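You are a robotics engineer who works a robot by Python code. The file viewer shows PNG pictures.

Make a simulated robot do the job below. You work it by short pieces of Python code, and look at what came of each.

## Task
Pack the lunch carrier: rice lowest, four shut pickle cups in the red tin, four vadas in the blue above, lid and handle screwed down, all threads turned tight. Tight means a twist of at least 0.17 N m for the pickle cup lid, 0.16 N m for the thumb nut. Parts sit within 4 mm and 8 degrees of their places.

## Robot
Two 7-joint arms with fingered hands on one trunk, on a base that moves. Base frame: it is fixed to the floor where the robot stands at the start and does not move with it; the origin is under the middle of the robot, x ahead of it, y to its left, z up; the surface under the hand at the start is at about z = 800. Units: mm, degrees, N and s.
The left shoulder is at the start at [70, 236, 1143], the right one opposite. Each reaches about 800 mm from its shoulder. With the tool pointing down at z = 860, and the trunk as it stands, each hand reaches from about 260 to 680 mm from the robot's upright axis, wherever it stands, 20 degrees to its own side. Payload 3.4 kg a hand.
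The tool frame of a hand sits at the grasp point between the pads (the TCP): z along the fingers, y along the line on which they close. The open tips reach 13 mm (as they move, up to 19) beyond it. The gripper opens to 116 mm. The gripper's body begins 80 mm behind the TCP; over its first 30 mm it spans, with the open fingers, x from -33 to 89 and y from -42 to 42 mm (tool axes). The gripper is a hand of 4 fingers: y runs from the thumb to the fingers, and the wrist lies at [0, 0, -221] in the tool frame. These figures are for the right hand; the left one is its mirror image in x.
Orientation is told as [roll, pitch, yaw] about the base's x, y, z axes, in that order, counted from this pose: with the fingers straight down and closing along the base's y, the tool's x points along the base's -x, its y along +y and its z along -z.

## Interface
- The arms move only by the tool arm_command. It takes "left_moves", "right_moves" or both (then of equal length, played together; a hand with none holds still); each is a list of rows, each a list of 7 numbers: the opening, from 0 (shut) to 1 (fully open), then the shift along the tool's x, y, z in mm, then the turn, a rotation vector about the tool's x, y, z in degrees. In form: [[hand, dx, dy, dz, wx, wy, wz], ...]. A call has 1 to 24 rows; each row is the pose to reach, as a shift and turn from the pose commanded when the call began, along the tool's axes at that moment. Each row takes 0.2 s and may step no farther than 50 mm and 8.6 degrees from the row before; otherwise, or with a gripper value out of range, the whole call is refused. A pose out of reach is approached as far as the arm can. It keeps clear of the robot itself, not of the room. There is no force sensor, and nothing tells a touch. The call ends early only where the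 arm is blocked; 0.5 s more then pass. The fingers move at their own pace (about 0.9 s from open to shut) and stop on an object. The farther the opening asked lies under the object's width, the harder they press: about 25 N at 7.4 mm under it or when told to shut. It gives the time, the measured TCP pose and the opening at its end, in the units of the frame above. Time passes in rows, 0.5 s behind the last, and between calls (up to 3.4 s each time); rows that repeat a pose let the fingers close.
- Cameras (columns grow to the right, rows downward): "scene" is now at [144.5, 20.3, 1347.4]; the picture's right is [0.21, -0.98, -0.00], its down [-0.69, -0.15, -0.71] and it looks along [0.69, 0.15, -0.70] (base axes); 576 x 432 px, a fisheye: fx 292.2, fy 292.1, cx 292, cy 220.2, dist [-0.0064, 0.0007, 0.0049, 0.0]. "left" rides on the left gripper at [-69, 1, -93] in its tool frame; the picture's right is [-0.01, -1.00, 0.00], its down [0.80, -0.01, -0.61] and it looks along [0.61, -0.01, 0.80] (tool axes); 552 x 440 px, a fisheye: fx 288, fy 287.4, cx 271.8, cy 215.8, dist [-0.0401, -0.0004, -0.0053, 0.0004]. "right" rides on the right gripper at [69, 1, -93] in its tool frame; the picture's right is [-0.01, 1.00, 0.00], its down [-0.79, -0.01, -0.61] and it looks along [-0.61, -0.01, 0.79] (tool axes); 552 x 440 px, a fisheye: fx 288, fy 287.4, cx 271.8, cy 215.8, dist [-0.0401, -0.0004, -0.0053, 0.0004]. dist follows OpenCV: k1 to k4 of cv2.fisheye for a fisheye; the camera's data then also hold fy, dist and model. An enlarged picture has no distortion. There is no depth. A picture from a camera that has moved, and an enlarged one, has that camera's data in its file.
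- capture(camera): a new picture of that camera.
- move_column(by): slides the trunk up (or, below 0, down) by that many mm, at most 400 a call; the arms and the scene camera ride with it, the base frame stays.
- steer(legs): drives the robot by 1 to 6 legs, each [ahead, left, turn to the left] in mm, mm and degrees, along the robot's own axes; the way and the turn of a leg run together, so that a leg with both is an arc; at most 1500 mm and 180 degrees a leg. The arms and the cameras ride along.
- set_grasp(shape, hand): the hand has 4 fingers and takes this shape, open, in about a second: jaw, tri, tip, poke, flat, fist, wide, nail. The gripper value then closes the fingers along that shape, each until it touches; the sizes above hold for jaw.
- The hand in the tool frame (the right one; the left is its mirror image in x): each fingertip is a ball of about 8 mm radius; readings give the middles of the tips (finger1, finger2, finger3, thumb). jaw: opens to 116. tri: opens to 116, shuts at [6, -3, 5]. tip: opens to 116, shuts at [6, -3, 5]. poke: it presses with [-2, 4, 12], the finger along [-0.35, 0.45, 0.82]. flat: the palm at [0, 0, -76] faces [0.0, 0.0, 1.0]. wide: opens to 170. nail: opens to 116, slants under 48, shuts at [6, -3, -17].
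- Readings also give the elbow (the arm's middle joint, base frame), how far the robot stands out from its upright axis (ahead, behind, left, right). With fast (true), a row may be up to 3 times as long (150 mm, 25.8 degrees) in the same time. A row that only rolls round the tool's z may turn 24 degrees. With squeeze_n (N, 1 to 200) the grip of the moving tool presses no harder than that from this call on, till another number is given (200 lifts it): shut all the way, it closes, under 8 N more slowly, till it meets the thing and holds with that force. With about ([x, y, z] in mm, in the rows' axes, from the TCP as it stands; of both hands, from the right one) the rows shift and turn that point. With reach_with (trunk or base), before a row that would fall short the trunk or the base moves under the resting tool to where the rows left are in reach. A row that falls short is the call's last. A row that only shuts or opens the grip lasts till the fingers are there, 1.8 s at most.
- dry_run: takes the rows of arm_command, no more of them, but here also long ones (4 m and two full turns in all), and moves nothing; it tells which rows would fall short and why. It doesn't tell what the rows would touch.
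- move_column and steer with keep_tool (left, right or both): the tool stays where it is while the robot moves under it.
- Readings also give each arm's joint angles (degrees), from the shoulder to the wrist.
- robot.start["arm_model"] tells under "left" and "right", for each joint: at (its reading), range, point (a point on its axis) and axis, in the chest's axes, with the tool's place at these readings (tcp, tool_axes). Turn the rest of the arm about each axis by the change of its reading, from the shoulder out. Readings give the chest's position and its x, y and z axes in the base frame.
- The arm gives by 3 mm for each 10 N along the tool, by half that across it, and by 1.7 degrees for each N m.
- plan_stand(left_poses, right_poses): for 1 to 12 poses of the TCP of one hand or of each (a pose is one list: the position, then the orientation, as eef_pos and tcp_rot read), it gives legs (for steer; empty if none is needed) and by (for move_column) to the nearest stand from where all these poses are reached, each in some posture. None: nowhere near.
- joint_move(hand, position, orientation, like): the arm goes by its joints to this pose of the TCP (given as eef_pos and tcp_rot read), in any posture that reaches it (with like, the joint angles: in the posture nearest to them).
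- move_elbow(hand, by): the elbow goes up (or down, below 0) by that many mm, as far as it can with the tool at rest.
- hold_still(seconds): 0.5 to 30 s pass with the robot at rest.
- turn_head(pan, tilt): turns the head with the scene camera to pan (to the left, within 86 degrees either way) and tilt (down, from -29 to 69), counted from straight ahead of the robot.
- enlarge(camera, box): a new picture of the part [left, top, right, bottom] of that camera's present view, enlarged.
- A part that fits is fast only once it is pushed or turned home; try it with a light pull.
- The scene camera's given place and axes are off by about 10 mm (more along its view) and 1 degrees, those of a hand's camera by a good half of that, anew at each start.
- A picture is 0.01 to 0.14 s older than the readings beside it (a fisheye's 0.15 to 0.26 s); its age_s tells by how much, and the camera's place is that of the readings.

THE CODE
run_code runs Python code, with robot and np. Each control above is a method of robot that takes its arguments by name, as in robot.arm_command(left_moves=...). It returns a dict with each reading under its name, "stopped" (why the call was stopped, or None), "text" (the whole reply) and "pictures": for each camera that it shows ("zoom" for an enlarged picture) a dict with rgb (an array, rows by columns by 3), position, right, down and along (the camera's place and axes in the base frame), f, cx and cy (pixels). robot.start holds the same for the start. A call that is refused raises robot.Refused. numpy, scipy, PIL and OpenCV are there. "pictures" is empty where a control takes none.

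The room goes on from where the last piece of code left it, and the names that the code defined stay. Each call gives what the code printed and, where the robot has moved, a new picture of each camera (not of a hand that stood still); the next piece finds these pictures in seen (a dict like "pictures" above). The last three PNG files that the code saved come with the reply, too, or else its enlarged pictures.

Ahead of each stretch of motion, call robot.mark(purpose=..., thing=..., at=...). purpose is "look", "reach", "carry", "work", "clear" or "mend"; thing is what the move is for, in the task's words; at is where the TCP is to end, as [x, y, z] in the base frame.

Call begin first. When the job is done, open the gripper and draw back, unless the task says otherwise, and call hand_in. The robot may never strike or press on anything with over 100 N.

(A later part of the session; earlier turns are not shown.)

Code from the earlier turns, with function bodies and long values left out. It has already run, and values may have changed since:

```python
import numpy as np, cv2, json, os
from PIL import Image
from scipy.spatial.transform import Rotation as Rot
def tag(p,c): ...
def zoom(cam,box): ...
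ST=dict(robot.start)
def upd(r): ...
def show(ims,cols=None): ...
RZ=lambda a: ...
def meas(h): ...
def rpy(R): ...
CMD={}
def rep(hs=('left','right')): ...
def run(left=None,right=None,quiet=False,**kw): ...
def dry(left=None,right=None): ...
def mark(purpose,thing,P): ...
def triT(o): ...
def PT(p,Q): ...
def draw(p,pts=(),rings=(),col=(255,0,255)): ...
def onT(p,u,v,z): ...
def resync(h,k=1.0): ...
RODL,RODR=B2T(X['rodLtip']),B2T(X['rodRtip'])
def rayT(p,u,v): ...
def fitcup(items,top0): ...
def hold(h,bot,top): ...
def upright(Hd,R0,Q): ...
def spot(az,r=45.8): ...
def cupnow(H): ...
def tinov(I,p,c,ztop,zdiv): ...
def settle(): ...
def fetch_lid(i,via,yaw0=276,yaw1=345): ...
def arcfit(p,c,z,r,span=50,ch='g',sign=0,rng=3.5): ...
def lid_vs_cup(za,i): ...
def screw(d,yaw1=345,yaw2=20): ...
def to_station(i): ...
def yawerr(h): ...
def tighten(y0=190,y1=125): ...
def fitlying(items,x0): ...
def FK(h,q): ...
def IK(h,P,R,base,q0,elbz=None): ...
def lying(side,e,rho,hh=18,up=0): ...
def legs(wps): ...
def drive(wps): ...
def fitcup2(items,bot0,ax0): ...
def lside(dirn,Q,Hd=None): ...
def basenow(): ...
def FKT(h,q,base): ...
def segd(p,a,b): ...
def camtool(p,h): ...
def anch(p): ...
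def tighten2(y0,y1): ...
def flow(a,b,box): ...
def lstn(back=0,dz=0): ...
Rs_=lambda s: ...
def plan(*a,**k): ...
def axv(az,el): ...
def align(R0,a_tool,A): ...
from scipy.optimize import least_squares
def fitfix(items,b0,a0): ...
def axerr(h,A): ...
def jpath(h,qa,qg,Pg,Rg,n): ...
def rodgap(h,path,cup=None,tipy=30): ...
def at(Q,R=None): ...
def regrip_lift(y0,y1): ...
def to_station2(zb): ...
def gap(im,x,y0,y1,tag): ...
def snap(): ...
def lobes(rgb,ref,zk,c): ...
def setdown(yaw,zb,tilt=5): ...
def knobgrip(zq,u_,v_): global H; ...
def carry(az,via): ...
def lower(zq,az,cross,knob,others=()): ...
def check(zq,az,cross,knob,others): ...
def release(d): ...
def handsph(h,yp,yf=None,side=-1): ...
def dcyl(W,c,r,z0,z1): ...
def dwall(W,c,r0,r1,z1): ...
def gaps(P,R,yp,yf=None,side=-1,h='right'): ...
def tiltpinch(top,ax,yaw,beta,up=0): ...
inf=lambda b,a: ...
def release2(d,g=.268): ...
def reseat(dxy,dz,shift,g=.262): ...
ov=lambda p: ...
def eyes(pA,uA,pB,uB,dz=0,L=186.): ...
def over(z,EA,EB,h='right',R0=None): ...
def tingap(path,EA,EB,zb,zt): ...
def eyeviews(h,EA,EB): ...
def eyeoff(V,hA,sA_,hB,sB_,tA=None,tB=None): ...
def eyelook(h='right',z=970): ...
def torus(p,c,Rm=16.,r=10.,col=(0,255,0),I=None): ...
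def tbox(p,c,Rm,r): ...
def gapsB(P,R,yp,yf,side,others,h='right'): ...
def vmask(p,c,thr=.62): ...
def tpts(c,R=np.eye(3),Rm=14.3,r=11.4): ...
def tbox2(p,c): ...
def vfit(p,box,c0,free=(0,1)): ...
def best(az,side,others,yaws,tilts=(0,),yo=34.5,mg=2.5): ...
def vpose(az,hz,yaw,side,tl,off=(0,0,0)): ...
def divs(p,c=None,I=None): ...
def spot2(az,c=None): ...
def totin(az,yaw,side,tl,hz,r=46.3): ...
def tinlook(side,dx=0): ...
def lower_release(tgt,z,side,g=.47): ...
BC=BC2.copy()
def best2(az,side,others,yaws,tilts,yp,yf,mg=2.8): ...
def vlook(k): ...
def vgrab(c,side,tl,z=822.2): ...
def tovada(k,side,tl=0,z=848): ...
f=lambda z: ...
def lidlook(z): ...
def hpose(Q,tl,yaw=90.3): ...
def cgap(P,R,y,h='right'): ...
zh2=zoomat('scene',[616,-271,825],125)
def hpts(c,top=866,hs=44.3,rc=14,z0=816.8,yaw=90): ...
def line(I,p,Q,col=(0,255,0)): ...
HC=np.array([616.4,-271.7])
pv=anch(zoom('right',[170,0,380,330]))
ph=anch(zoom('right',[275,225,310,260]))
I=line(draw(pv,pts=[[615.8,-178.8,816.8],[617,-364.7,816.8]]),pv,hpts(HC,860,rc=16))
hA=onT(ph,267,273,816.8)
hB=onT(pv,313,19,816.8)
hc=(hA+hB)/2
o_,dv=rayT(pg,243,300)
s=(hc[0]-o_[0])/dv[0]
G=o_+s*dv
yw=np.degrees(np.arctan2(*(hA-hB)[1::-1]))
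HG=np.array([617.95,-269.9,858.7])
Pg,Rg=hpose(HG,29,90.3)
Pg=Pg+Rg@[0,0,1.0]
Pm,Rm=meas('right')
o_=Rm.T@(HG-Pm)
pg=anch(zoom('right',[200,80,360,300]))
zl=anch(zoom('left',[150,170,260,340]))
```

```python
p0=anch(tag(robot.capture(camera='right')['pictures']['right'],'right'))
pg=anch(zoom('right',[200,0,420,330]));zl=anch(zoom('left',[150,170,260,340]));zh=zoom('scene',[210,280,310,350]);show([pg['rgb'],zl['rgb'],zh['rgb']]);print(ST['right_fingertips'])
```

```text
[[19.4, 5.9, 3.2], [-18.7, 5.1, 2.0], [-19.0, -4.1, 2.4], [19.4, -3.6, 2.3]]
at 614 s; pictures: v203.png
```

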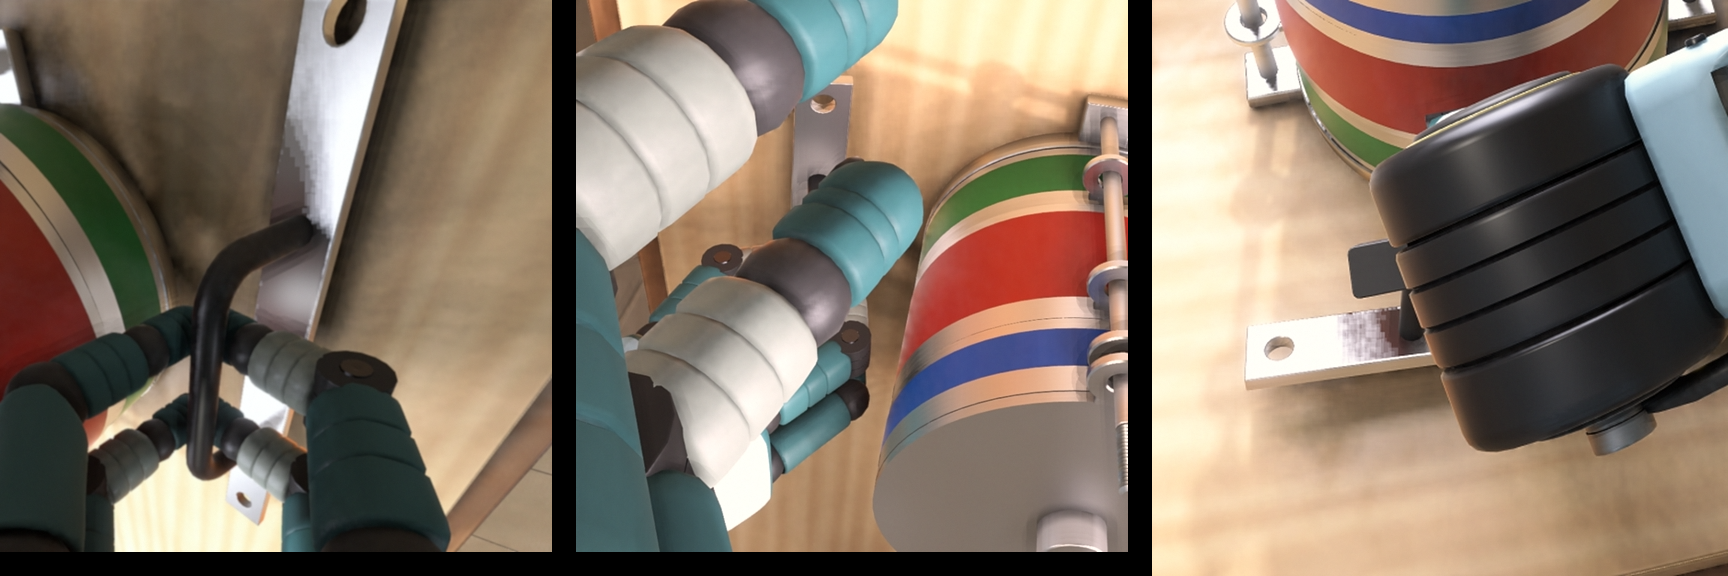

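```python
mark('mend','handle',CMD['right'][0])
upd(robot.hold_still(seconds=.6));rep(['right'])
pg=anch(zoom('right',[200,0,420,330]));zl=anch(zoom('left',[150,170,260,340]));zh=zoom('scene',[210,280,310,350]);show([pg['rgb'],zl['rgb'],zh['rgb']]);print(ST['right_fingertips'])
```

```text
right at [ 617.8 -270.9  860.6] [-28.8  -0.1  90.2] err [ 1.6 -1.  -1.3] [ 0.24  0.2  -0.06] w 1.1 j [80, 26, -107, 120, -138, 81, 103]
[[19.4, 5.9, 3.2], [-18.5, 6.8, 4.8], [-19.6, -3.0, 2.8], [19.2, -5.2, 2.8]]
at 615 s; pictures: scene, v204.png
```

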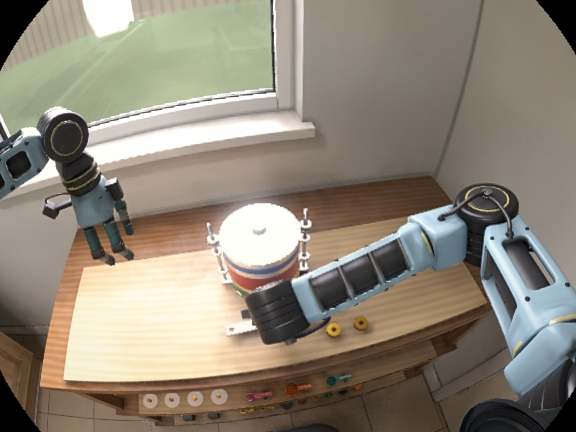

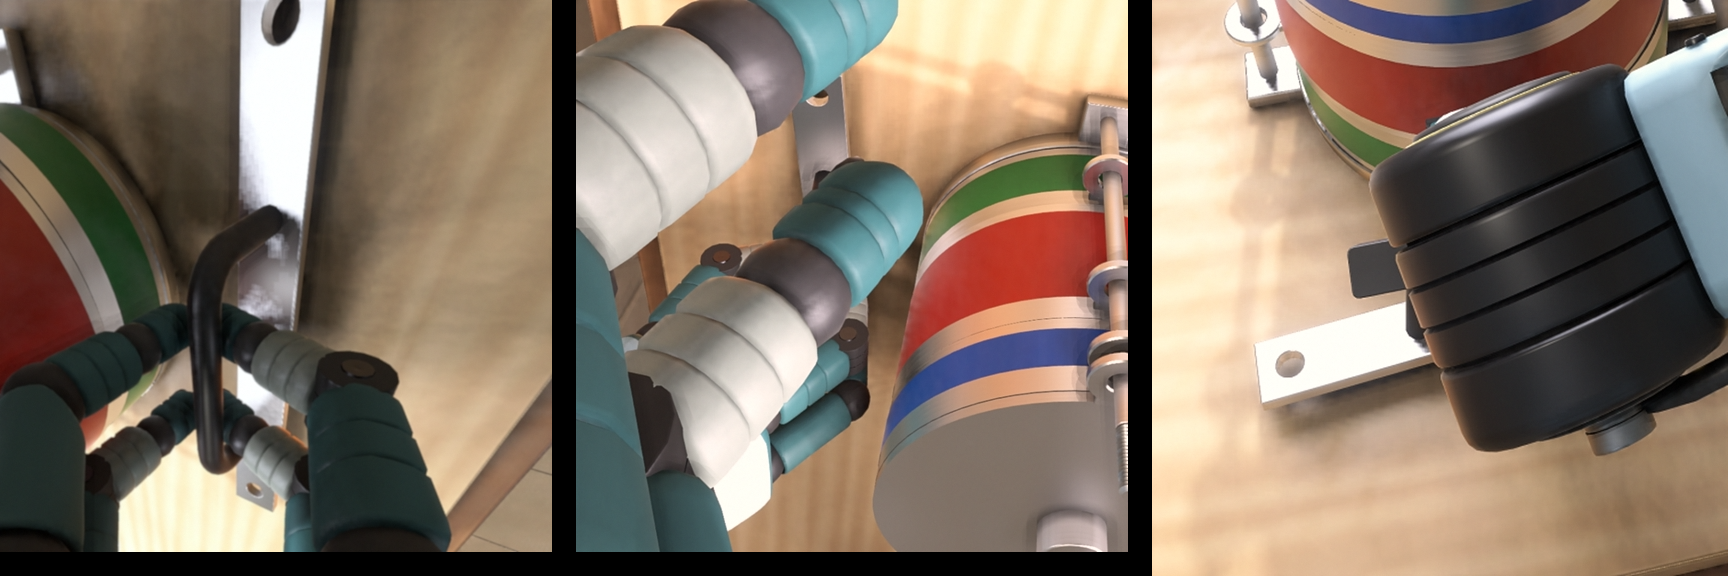

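```python
ims=[]
for i in range(3):
    upd(robot.hold_still(seconds=.5));ims.append(anch(zoom('right',[200,0,420,330])))
show([p['rgb'] for p in ims]);print(ST['right_fingertips'])
```

```text
[[18.6, 4.9, 3.3], [-19.4, 7.2, 4.0], [-19.4, -2.1, 2.7], [19.1, -2.7, 2.2]]
at 617 s; pictures: scene, v205.png
```

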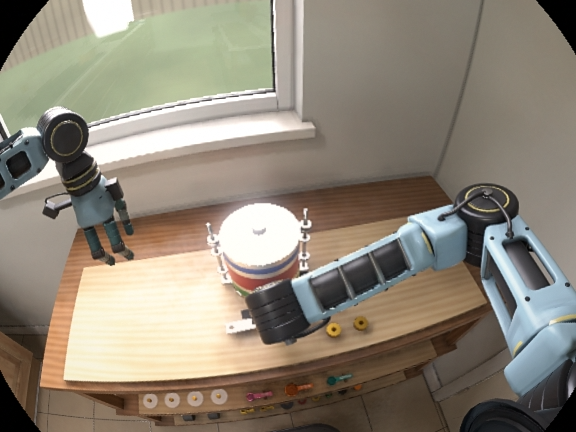

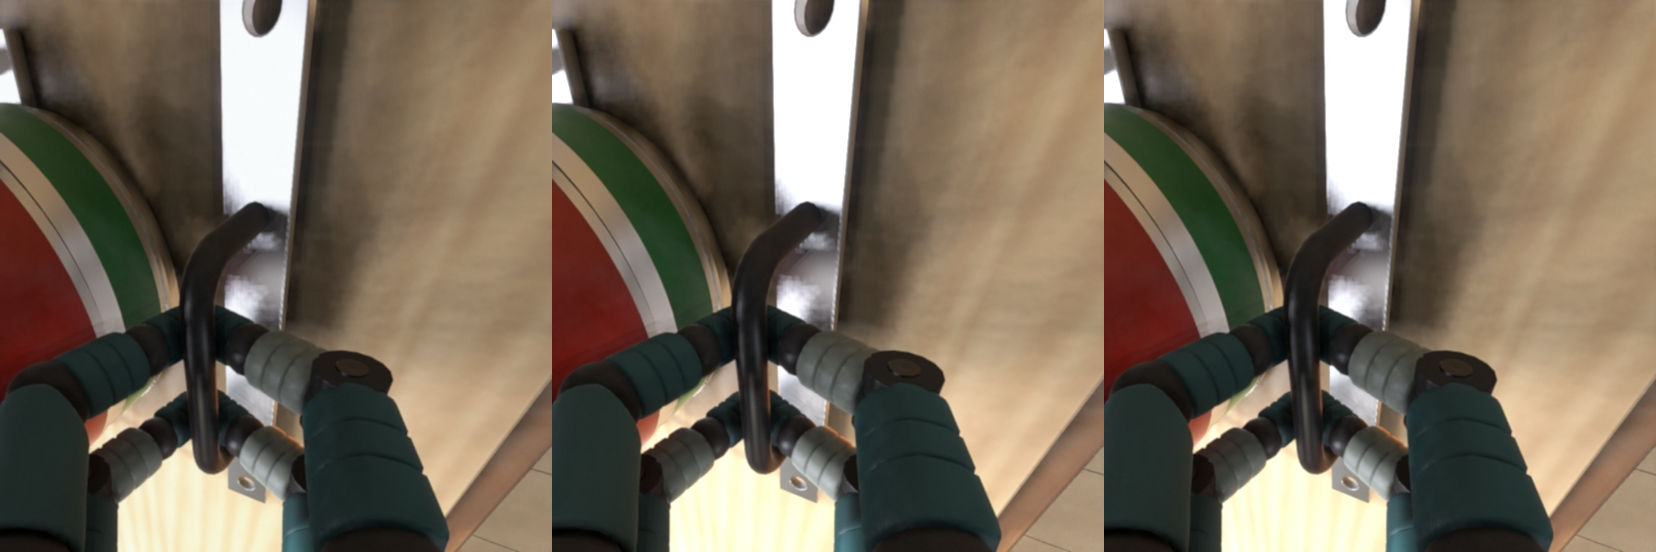

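```python
print([onT(zh2,u,v,816.8) for u,v in((32,286),(33,339),(523,236),(510,189))])
hL=anch(zoom('right',[275,265,325,315]));hR=anch(zoom('right',[250,0,340,90]));sL=zoom('scene',[218,310,258,345]);gR=anch(zoom('right',[235,120,335,310]))
show([hL['rgb'],hR['rgb'],sL['rgb'],gR['rgb']],2)
```

```text
[array([ 626.7, -167.6,  816.8]), array([ 604. , -167.2,  816.8]), array([ 605.4, -375.9,  816.8]), array([ 627.7, -376.3,  816.8])]
at 617 s; pictures: v206.png
```

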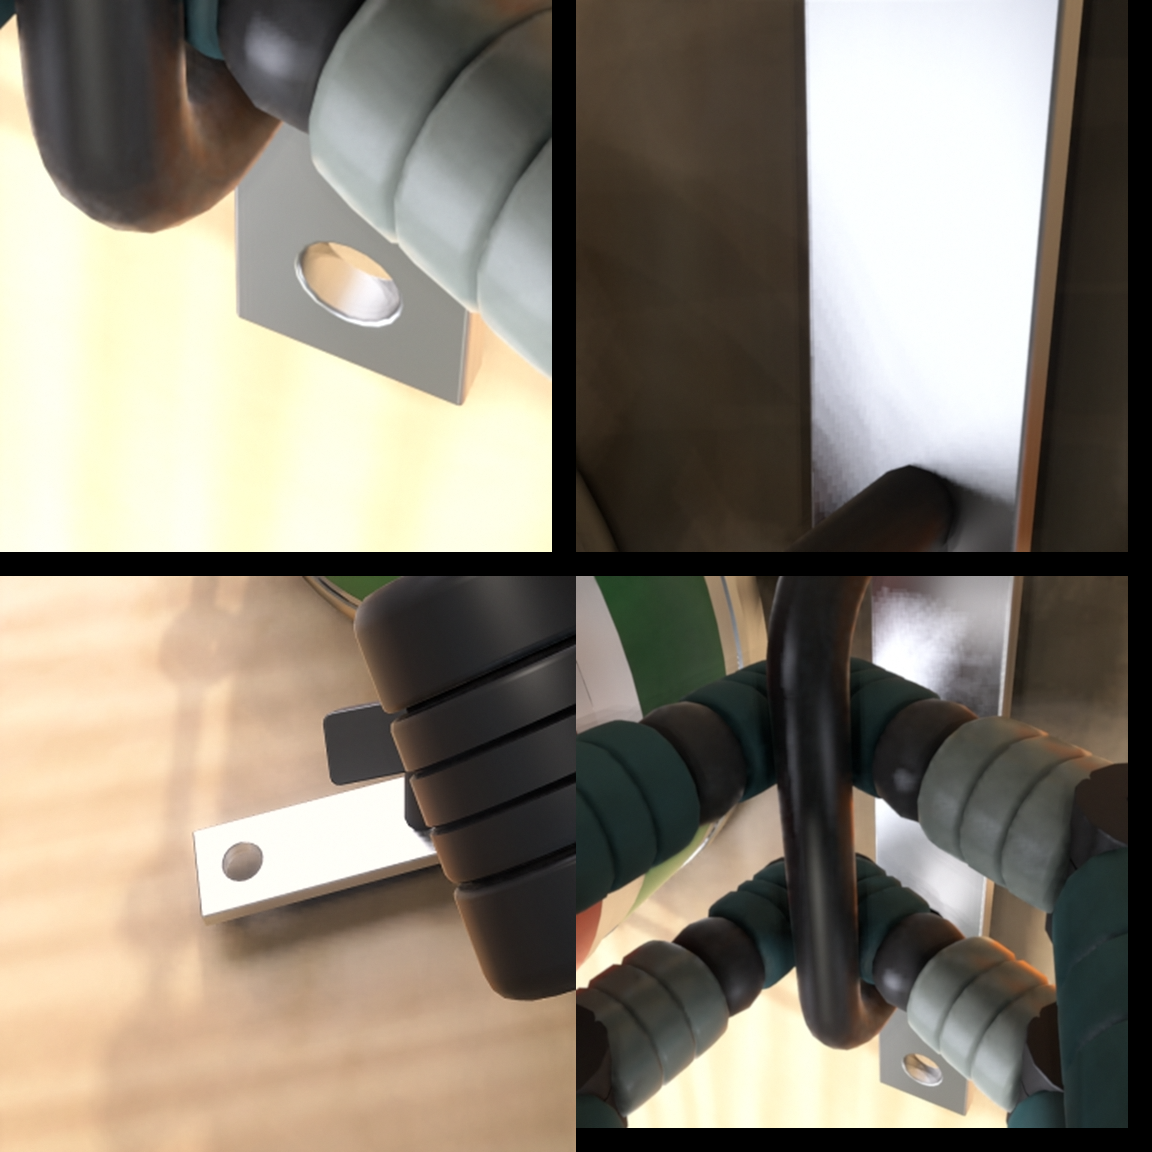

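```python
def hfit(pts,lines,x0):
    def res(x):
        R=Rot.from_rotvec(x[3:],degrees=True).as_matrix();o=[]
        for p,q,uv,w in pts:
            W=x[:3]+R@np.array(q,float);o_,dv=rayT(p,*uv);dv=dv/np.linalg.norm(dv);e=(W-o_)-((W-o_)@dv)*dv;o+=list(w*e)
        for p,q,uv,w in lines:   # line along the bar through q
            W=x[:3]+R@np.array(q,float);o_,dv=rayT(p,*uv);nn=np.cross(R@[0,1,0],dv);o.append(w*(W-o_)@nn/np.linalg.norm(nn))
        return o
    s=least_squares(res,x0);return s.x,np.round(s.fun,1)
pts=[(hL,(0,93,0),(348,283),1),(hL,(11.4,104.4,0),(239,317),1),(hL,(-11.4,104.4,0),(461,404),1),(ims[2],(0,-93,0),(262,8),.7)]
lines=[(hR,(11.4,0,0),(229,10),1),(hR,(11.4,0,0),(235,500),1),(hR,(-11.4,0,0),(481,10),1),(hR,(-11.4,0,0),(440,500),1),(gR,(0,0,42),(235,124),1),(gR,(0,0,42),(250,374),1)]
x,e=hfit(pts,lines,np.array([612,-271,828,0,0,0.]));print(x.round(1),e)
x2,e=hfit(pts+[(sL,(0,93,0),(243,285),.5),(sL,(11.4,104.4,0),(193,257),.5),(sL,(-11.4,104.4,0),(202,340),.5)],lines,x);print(x2.round(1),e)
Pm,Rm=meas('right');RH=Rot.from_rotvec(x[3:],degrees=True).as_matrix();print('grip in tool',Rm.T@(x[:3]+RH@[0,0,42]-Pm))
```

```text
[ 6.099e+02 -2.730e+02  8.273e+02 -9.000e-01  6.000e-01  3.400e+00] [-0.1  0.1  0.1 -0.1 -0.  -0.1  0.3 -0.   0.1  0.1 -0.1  0.1 -0.   0.3
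  0.  -0.1 -0.2  0.2]
[ 6.099e+02 -2.734e+02  8.270e+02 -7.000e-01  8.000e-01  3.600e+00] [-0.4  0.  -0.1 -0.5 -0.1 -0.3 -0.  -0.1 -0.1  0.2 -0.2  0.1  0.7  0.4
  0.3  0.7  0.1  0.4  0.8  0.1  0.4 -0.   0.4 -0.1 -0.1 -0.2  0.3]
grip in tool [  1.36619982   2.45689379 -11.23905645]
at 617 s; pictures: none, as the robot has not moved
```

```python
resync('right');P,R=CMD['right']
EA=Rm.T@(x[:3]+RH@[0,93,0]-Pm);EB=Rm.T@(x[:3]+RH@[0,-93,0]-Pm)
Pt,Rt=over(1003.7+18,EA,EB,'right',R);print(Pt,rpy(Rt))
pa=plan('right',[(P+[-2,0,40],R,0,70),([P[0],P[1],Pt[2]-20],Rt,0,130),([P[0]+28,Pt[1],Pt[2]+10],Rt,0,110),([Pt[0]-6,Pt[1],Pt[2]+10],Rt,0,100),(Pt,Rt,0,40)],smooth=.8)
def bargap(path):
    o=[]
    for p,r,g in path:
        A=p+r@EA;B=p+r@EB;W=np.array([A+(B-A)*s+[dn,0,dz] for s in np.linspace(-.06,1.06,29) for dn in(-11.5,0,11.5) for dz in(0,-8)])
        o.append(int(min(dcyl(W,BC,80.5,809,968).min(),dcyl(W,BC,14,809,981).min(),*[dcyl(W,ro[:2],4,809,1003.7).min() for ro in(RODL,RODR)],*[dcyl(W,ro[:2],13,809,965).min() for ro in(RODL,RODR)])))
    return o
print(len(pa),bargap(pa),[cgap(p,r,8)[0] for p,r,g in pa]);d_=dry(right=pa[:24])
if min(bargap(pa))>=9 and 'every row' in d_['text']:
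    mark('carry','handle',Pt);run(right=pa);settle()
```

```text
[ 739.7870242  -269.83406515 1055.08220033] [-28.96701579  -1.0263869   87.06083225]
20 [30, 30, 31, 31, 31, 31, 31, 31, 29, 29, 38, 46, 53, 44, 29, 18, 15, 13, 10, 9] [15.5, 15.7, 16.2, 16.6, 16.7, 17.5, 17.1, 20.5, 35.0, 52.0, 64.2, 72.7, 78.5, 81.0, 80.7, 79.0, 76.6, 74.2, 72.0, 71.0]
20 rows; every row is in reach
right fingertips at the last pose, as now bent (base frame): [[790.0, -18.0, 1050.0], [777.0, 18.0, 1050.0], [785.0, 20.0, 1055.0], [797.0, -16.0, 1055.0]]
right at [ 739.  -271.7 1055.7] [-28.7  -1.2  87.3] err [-0.7 -1.9  0.6] [0.19 0.26 0.24] w 0.7 j [96, 24, -87, 99, -111, 87, 78]
at 622 s; pictures: scene, right
```

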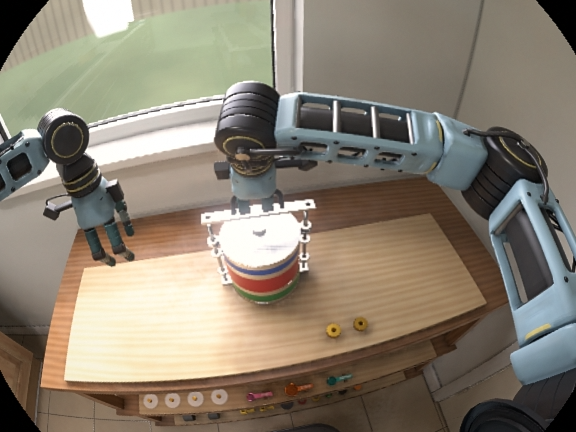

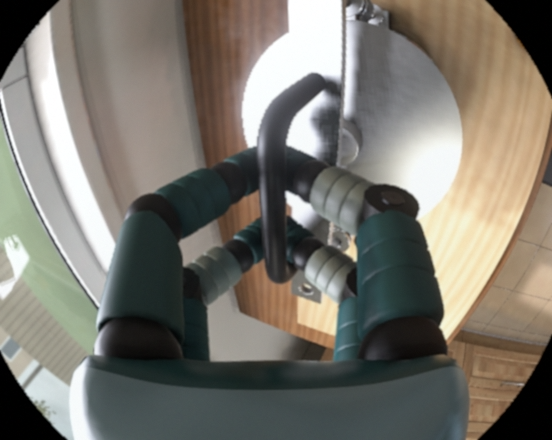

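```python
def at(cam,Q,hw):
    p=tag(robot.capture(camera=cam)['pictures'][cam],cam);u_,v_=PT(p,Q)[0];H,W=p['rgb'].shape[:2]
    z=zoom(cam,[max(0,u_-hw),max(0,v_-hw),min(W,u_+hw),min(H,v_+hw)]);return z if cam=='scene' else anch(z)
def barviews(z):
    Pm,Rm=meas('right');A=Pm+Rm@EA;B=Pm+Rm@EB
    V=[at('scene',[*RODL[:2],z],16),at('scene',[*RODR[:2],z],16),at('left',[*RODL[:2],z],30),at('right',[*RODL[:2],z],30),anch(zoom('right',[200,0,420,330])),at('left',[*RODR[:2],z],22)]
    show([draw(p,pts=[A,B,RODL,RODR]) for p in V],3);print(A.round(1),B.round(1));return V
V=barviews(1012)
```

```text
[ 730.5 -179.5 1022.9] [ 732.1 -365.5 1022.2]
at 622 s; pictures: v207.png
```

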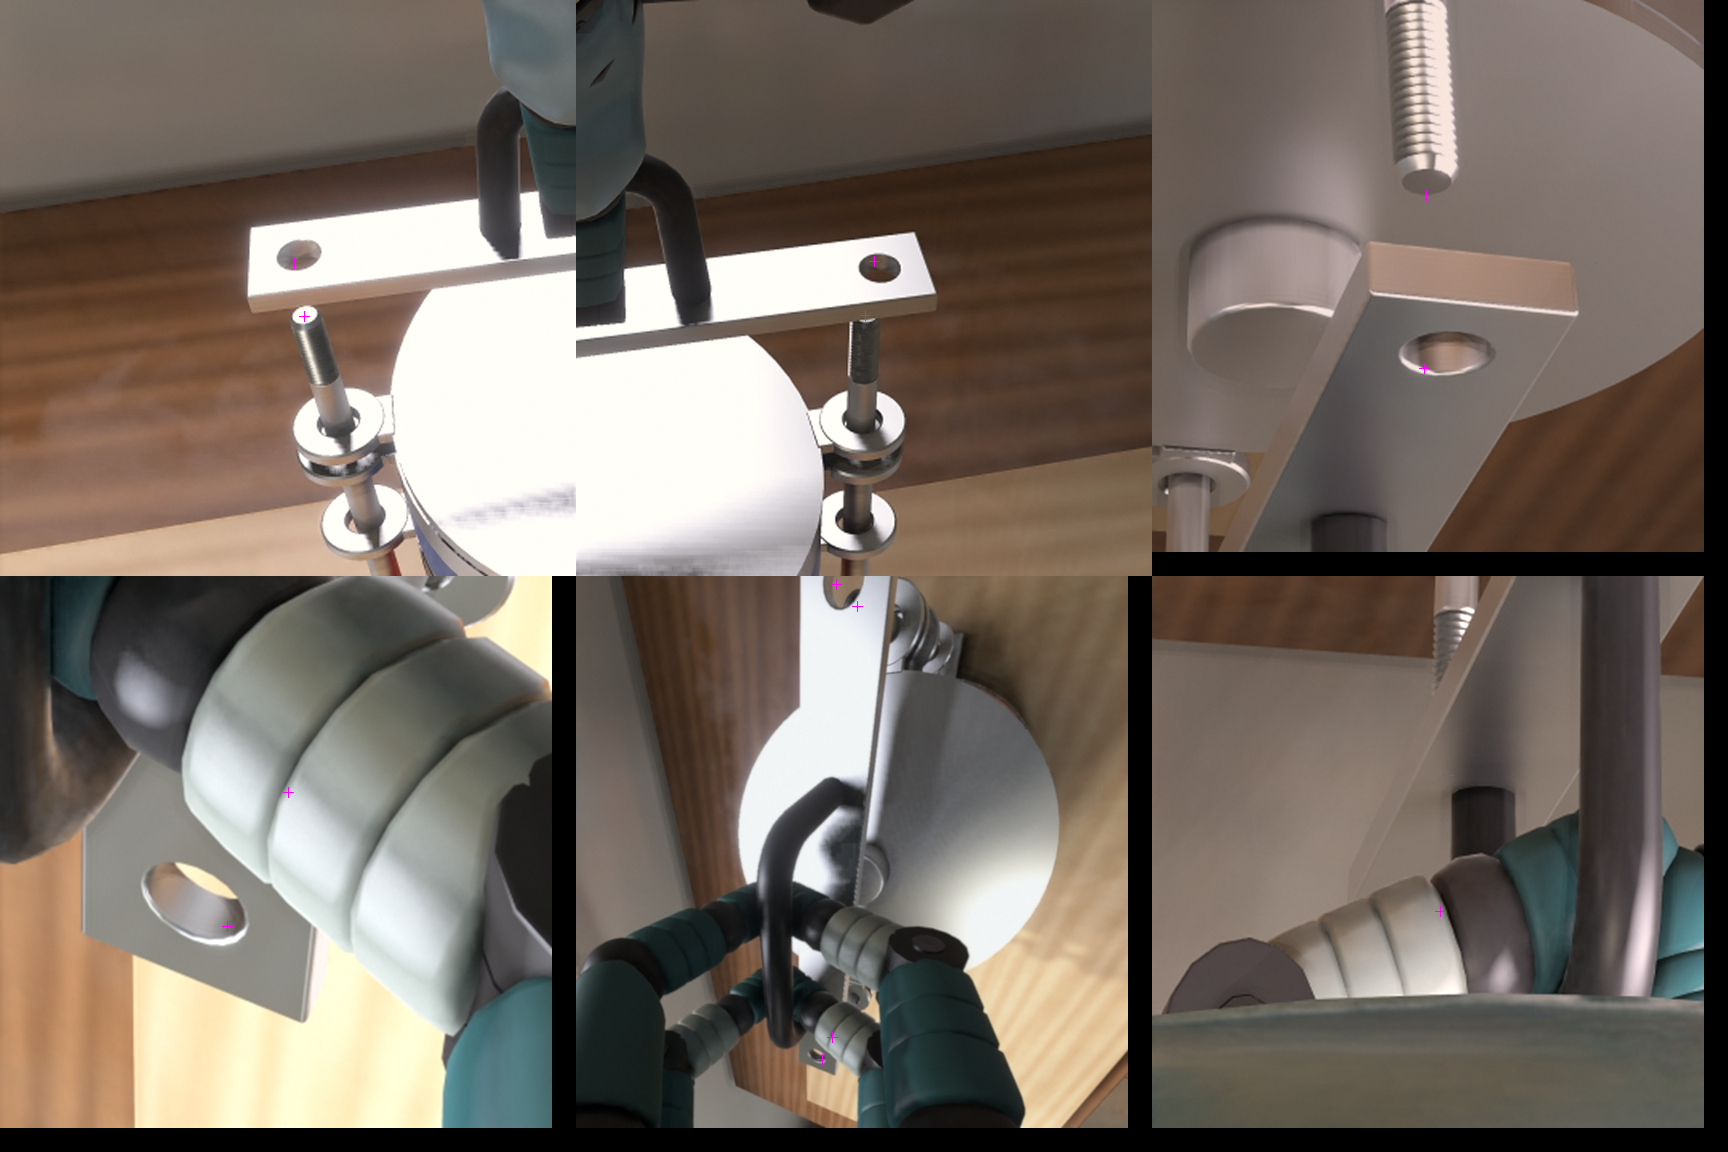

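```python
tl_,e=triT([(V[0],305,316),(V[2],275,182)]);a_,e2=triT([(V[0],299,255),(V[2],295,353)]);print('tip',tl_,e,'hole',a_,e2,'rel',a_-tl_)
print('right+scene',triT([(V[0],299,255),(V[3],195,327)]),triT([(V[1],304,267),(V[4],267,6)]))
for z in(1020,1021,1022,1023,1024): print(z,onT(V[0],299,255,z),onT(V[1],304,267,z),onT(V[4],267,6,z))
pts=[(V[0],(0,93,0),(299,255),1),(V[1],(0,-93,0),(304,267),1),(V[0],(11.4,104.4,0),(251,228),1),(V[0],(-11.4,104.4,0),(249,297),1),(V[1],(11.4,-104.4,0),(339,233),1),(V[1],(-11.4,-104.4,0),(360,293),1),
 (V[3],(0,93,0),(195,327),.5),(V[3],(11.4,104.4,0),(83,355),.5),(V[3],(-11.4,104.4,0),(303,445),.5),(V[4],(0,-93,0),(267,6),.4),(V[2],(0,93,0),(295,353),.3),(V[2],(-11.4,104.4,0),(216,292),.3),(V[2],(11.4,104.4,0),(426,316),.3)]
x,e=hfit(pts,[(V[4],(0,0,42),(198,320),.5),(V[4],(0,0,42),(206,430),.5)],np.array([732,-272,1022,0,0,0.]));RH=Rot.from_rotvec(x[3:],degrees=True).as_matrix();print(x.round(1),np.abs(e).max(),x[:3]+RH@[0,93,0],x[:3]+RH@[0,-93,0])
```

```text
tip [ 732.  -177.8 1002.4] [0.5 0.5] hole [ 733.8 -180.4 1021.2] [0.8 0.8] rel [ 1.8 -2.6 18.8]
right+scene (array([ 734. , -180.6, 1022.2]), array([0.1, 0.1])) (array([ 730.5, -366.2, 1021.8]), array([0.4, 0.4]))
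1020 [ 736.2 -180.1 1020. ] [ 732.4 -367.2 1020. ] [ 731.2 -366.1 1020. ]
1021 [ 735.1 -180.3 1021. ] [ 731.3 -366.9 1021. ] [ 730.8 -365.9 1021. ]
1022 [ 734.1 -180.5 1022. ] [ 730.3 -366.6 1022. ] [ 730.5 -365.7 1022. ]
1023 [ 733.  -180.7 1023. ] [ 729.2 -366.3 1023. ] [ 730.1 -365.5 1023. ]
1024 [ 732. -181. 1024.] [ 728.2 -366.  1024. ] [ 729.8 -365.3 1024. ]
[ 7.3180e+02 -2.7350e+02  1.0222e+03 -1.0000e-01 -2.0000e-01 -1.4000e+00] 0.4 [ 733.97019359 -180.48096583 1021.92579065] [ 729.58645078 -366.42870911 1022.39436923]
at 622 s; pictures: none, as the robot has not moved
```

```python
def barfix(A,B,dz,v=14):
    global EA,EB
    Pm,Rm=meas('right');A=np.array(A,float);B=np.array(B,float);EA=Rm.T@(A-Pm);EB=Rm.T@(B-Pm)
    tA=np.array([731.8,-178.1]);tB=np.array([732.4,-363.9]);ang=lambda d:np.degrees(np.arctan2(d[1],d[0]))
    Q=RZ(ang(tA-tB)-ang((A-B)[:2]));c=(A+B)/2;P,R=CMD['right'];P2=P+(Q@(Pm-c)+c-Pm)+np.r_[(tA+tB)/2-c[:2],0]
    mark('carry','handle',P2+[0,0,dz]);run(right=plan('right',[(P2+[0,0,max(dz,-5)],Q@R,0,v,5),(P2+[0,0,dz],Q@R,0,v)],smooth=.4))
barfix([734.0,-180.5,1022],[729.9,-366.4,1022.2],-8)
V=barviews(1008)
```

```text
right at [ 739.5 -267.4 1048.4] [-28.6  -1.1  88.2] err [-0.4 -0.2  1.3] [ 0.08  0.36 -0.3 ] w 0.7 j [96, 24, -87, 99, -112, 86, 77]
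[ 732.6 -176.5 1014.4] [ 731.5 -362.5 1014.9]
at 623 s; pictures: scene, right, v208.png
```

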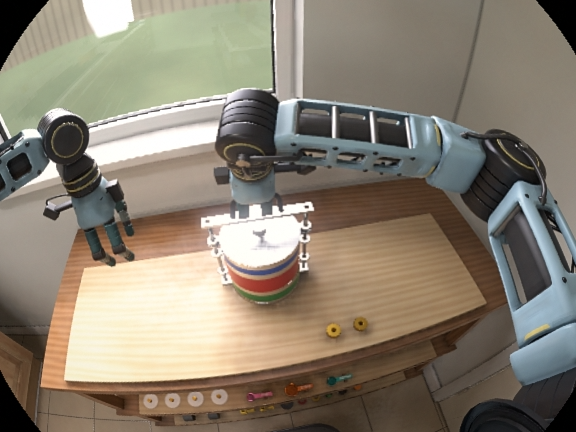

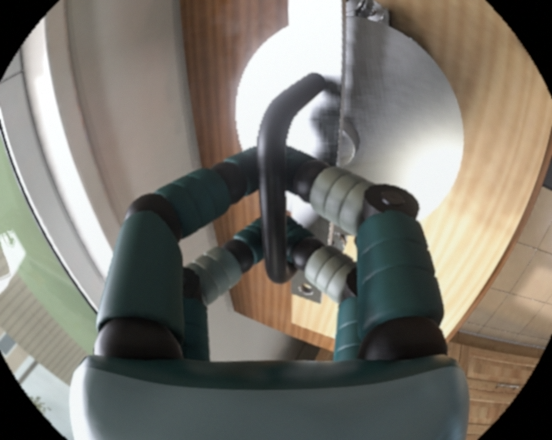

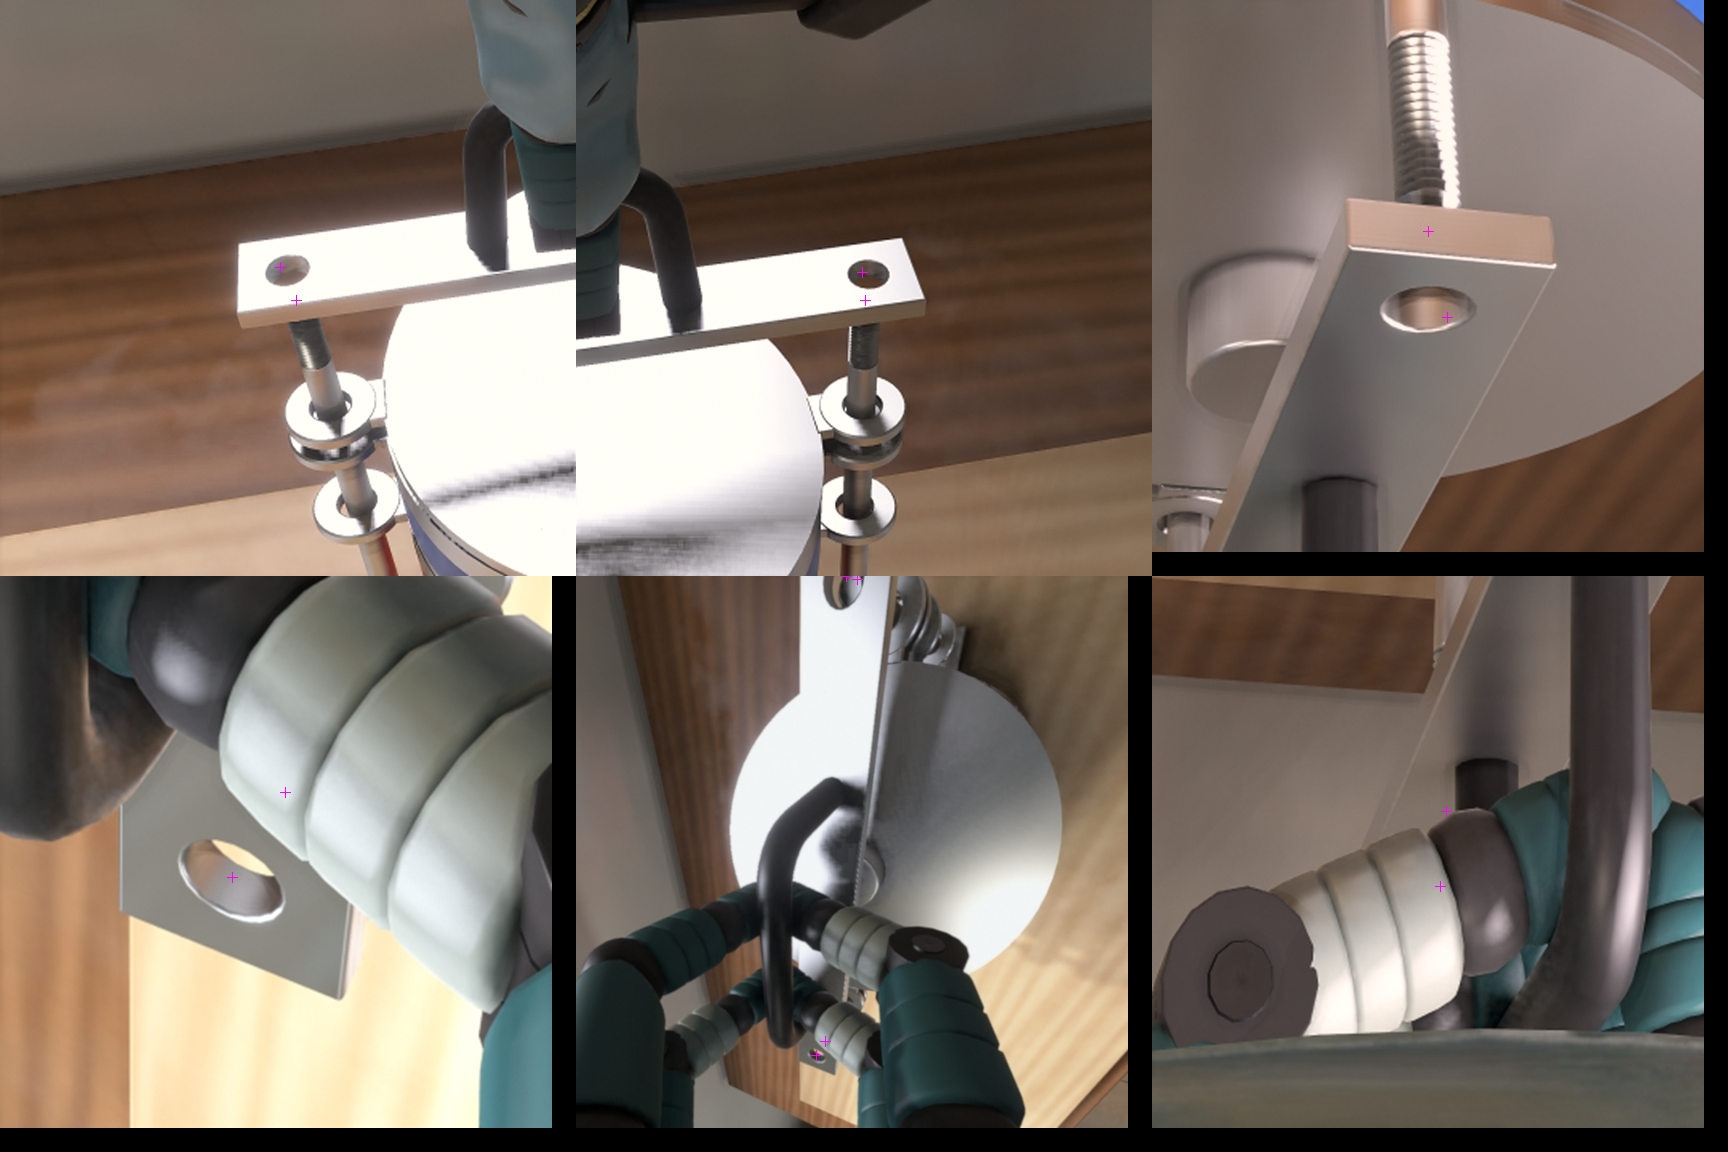

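```python
a_,e2=triT([(V[0],287,270),(V[2],276,309)]);print(a_,e2,'rel',a_-tl_)
z=a_[2]+1.0
A=onT(V[0],287,270,z);B=onT(V[1],292,274,z+.3);print(A,B)
if np.linalg.norm(A[:2]-[731.8,-178.1])<1.8 and np.linalg.norm(B[:2]-[732.4,-363.9])<1.8:
    barfix(A,B,-14,14);V=barviews(1000)
```

```text
[ 731.3 -177.8 1013.5] [0.8 0.8] rel [-0.7  0.  11.1]
[ 731.4 -178.  1014.5] [ 730.6 -363.8 1014.8]
at 623 s; pictures: none, as the robot has not moved
```

```python
def barfix(A,B,dz,v=14,first=-2):
    global EA,EB
    Pm,Rm=meas('right');A=np.array(A,float);B=np.array(B,float);EA=Rm.T@(A-Pm);EB=Rm.T@(B-Pm)
    tA=np.array([731.8,-178.1]);tB=np.array([732.4,-363.9]);ang=lambda d:np.degrees(np.arctan2(d[1],d[0]))
    Q=RZ(ang(tA-tB)-ang((A-B)[:2]));c=(A+B)/2;P,R=CMD['right'];P2=P+(Q@(Pm-c)+c-Pm)+np.r_[(tA+tB)/2-c[:2],0]
    mark('carry','handle',P2+[0,0,dz]);run(right=plan('right',[(P2+[0,0,first],Q@R,0,v,5,.35),(P2+[0,0,dz],Q@R,0,v)],smooth=.3))
barfix(A,B,-14,14);V=barviews(1000)
```

```text
right at [ 741.5 -268.7 1033.7] [-28.6  -1.1  88.8] err [ 0.6 -1.4  0.6] [ 0.08  0.37 -0.13] w 0.7 j [94, 24, -88, 99, -113, 85, 77]
[ 732.5 -179.4  999.8] [ 733.7 -365.2 1000.1]
at 625 s; pictures: scene, right, v209.png
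```

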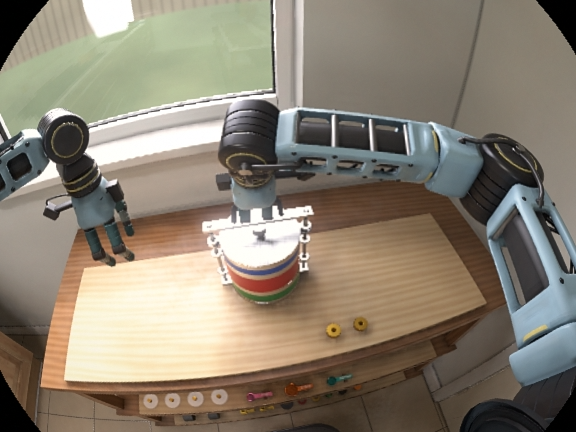

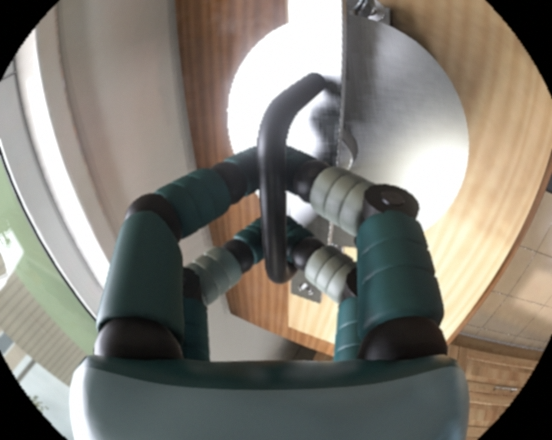

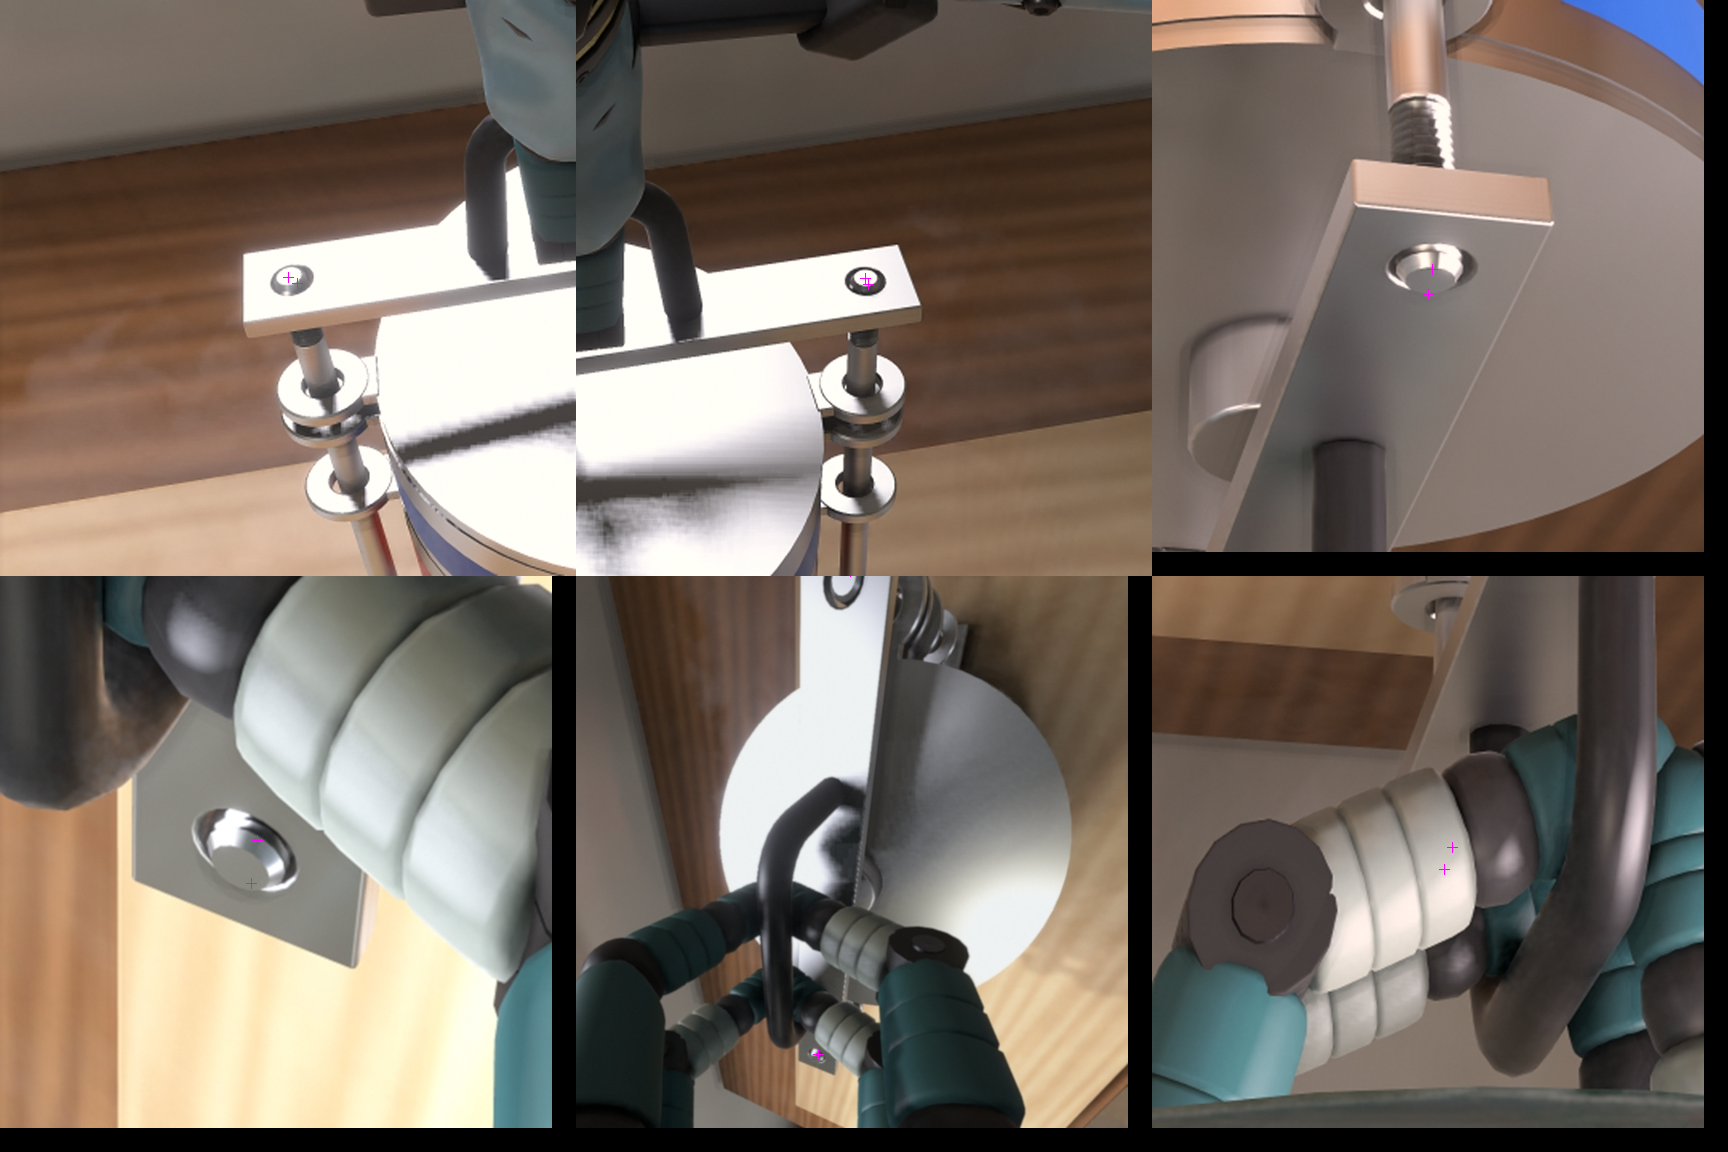

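```python
P,R=CMD['right'];P2=P+[0,0,-15]
mark('carry','handle',P2);run(right=plan('right',[(P2,R,0,16)],smooth=.3));V=barviews(988)
```

```text
right at [ 741.4 -267.6 1021. ] [-28.6  -1.1  88.8] err [ 0.5 -0.3  2.9] [ 0.08  0.37 -0.13] w 0.7 j [93, 24, -89, 99, -115, 84, 78]
[ 732.4 -178.3  987.1] [ 733.6 -364.1  987.4]
at 627 s; pictures: scene, right, v210.png
```

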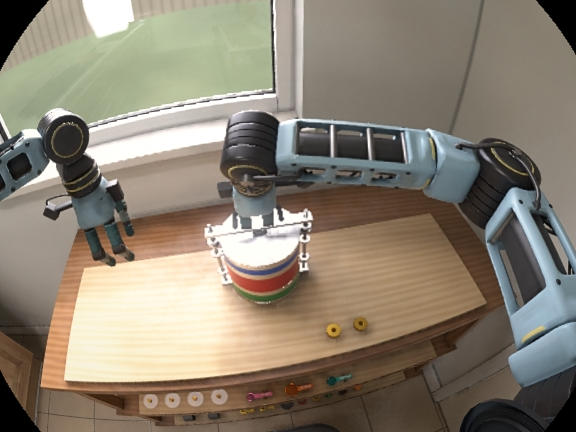

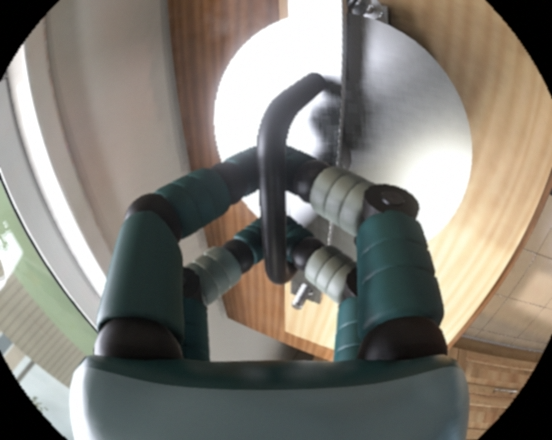

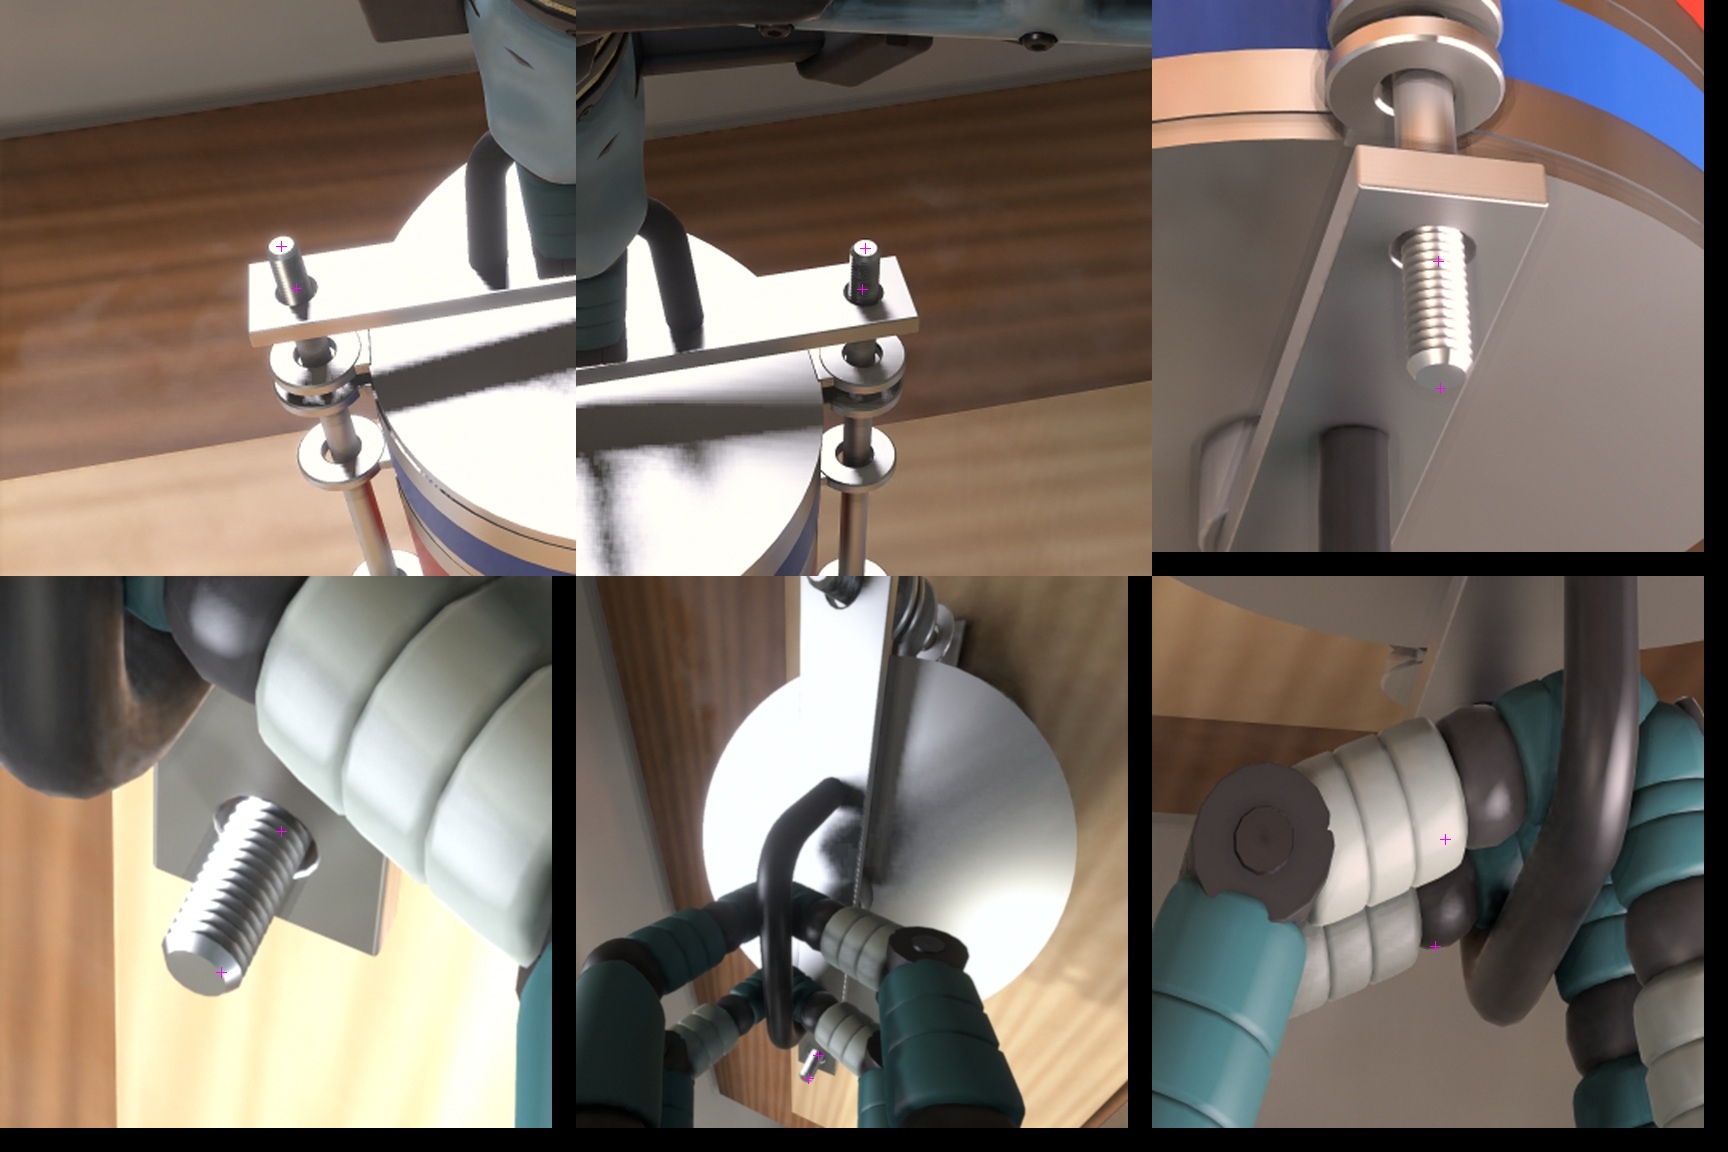

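```python
P,R=CMD['right'];P2=P+[0,0,-4];V0=V
run(right=plan('right',[(P2,R,0,12)],smooth=.2));V=barviews(988)
```

```text
right at [ 740.2 -268.5 1014.3] [-28.5  -1.1  88.8] err [-0.7 -1.3  0.2] [ 0.08  0.47 -0.13] w 0.7 j [92, 24, -90, 100, -115, 83, 78]
[ 731.2 -179.2  980.4] [ 732.3 -365.   980.7]
at 628 s; pictures: scene, right, v211.png
```

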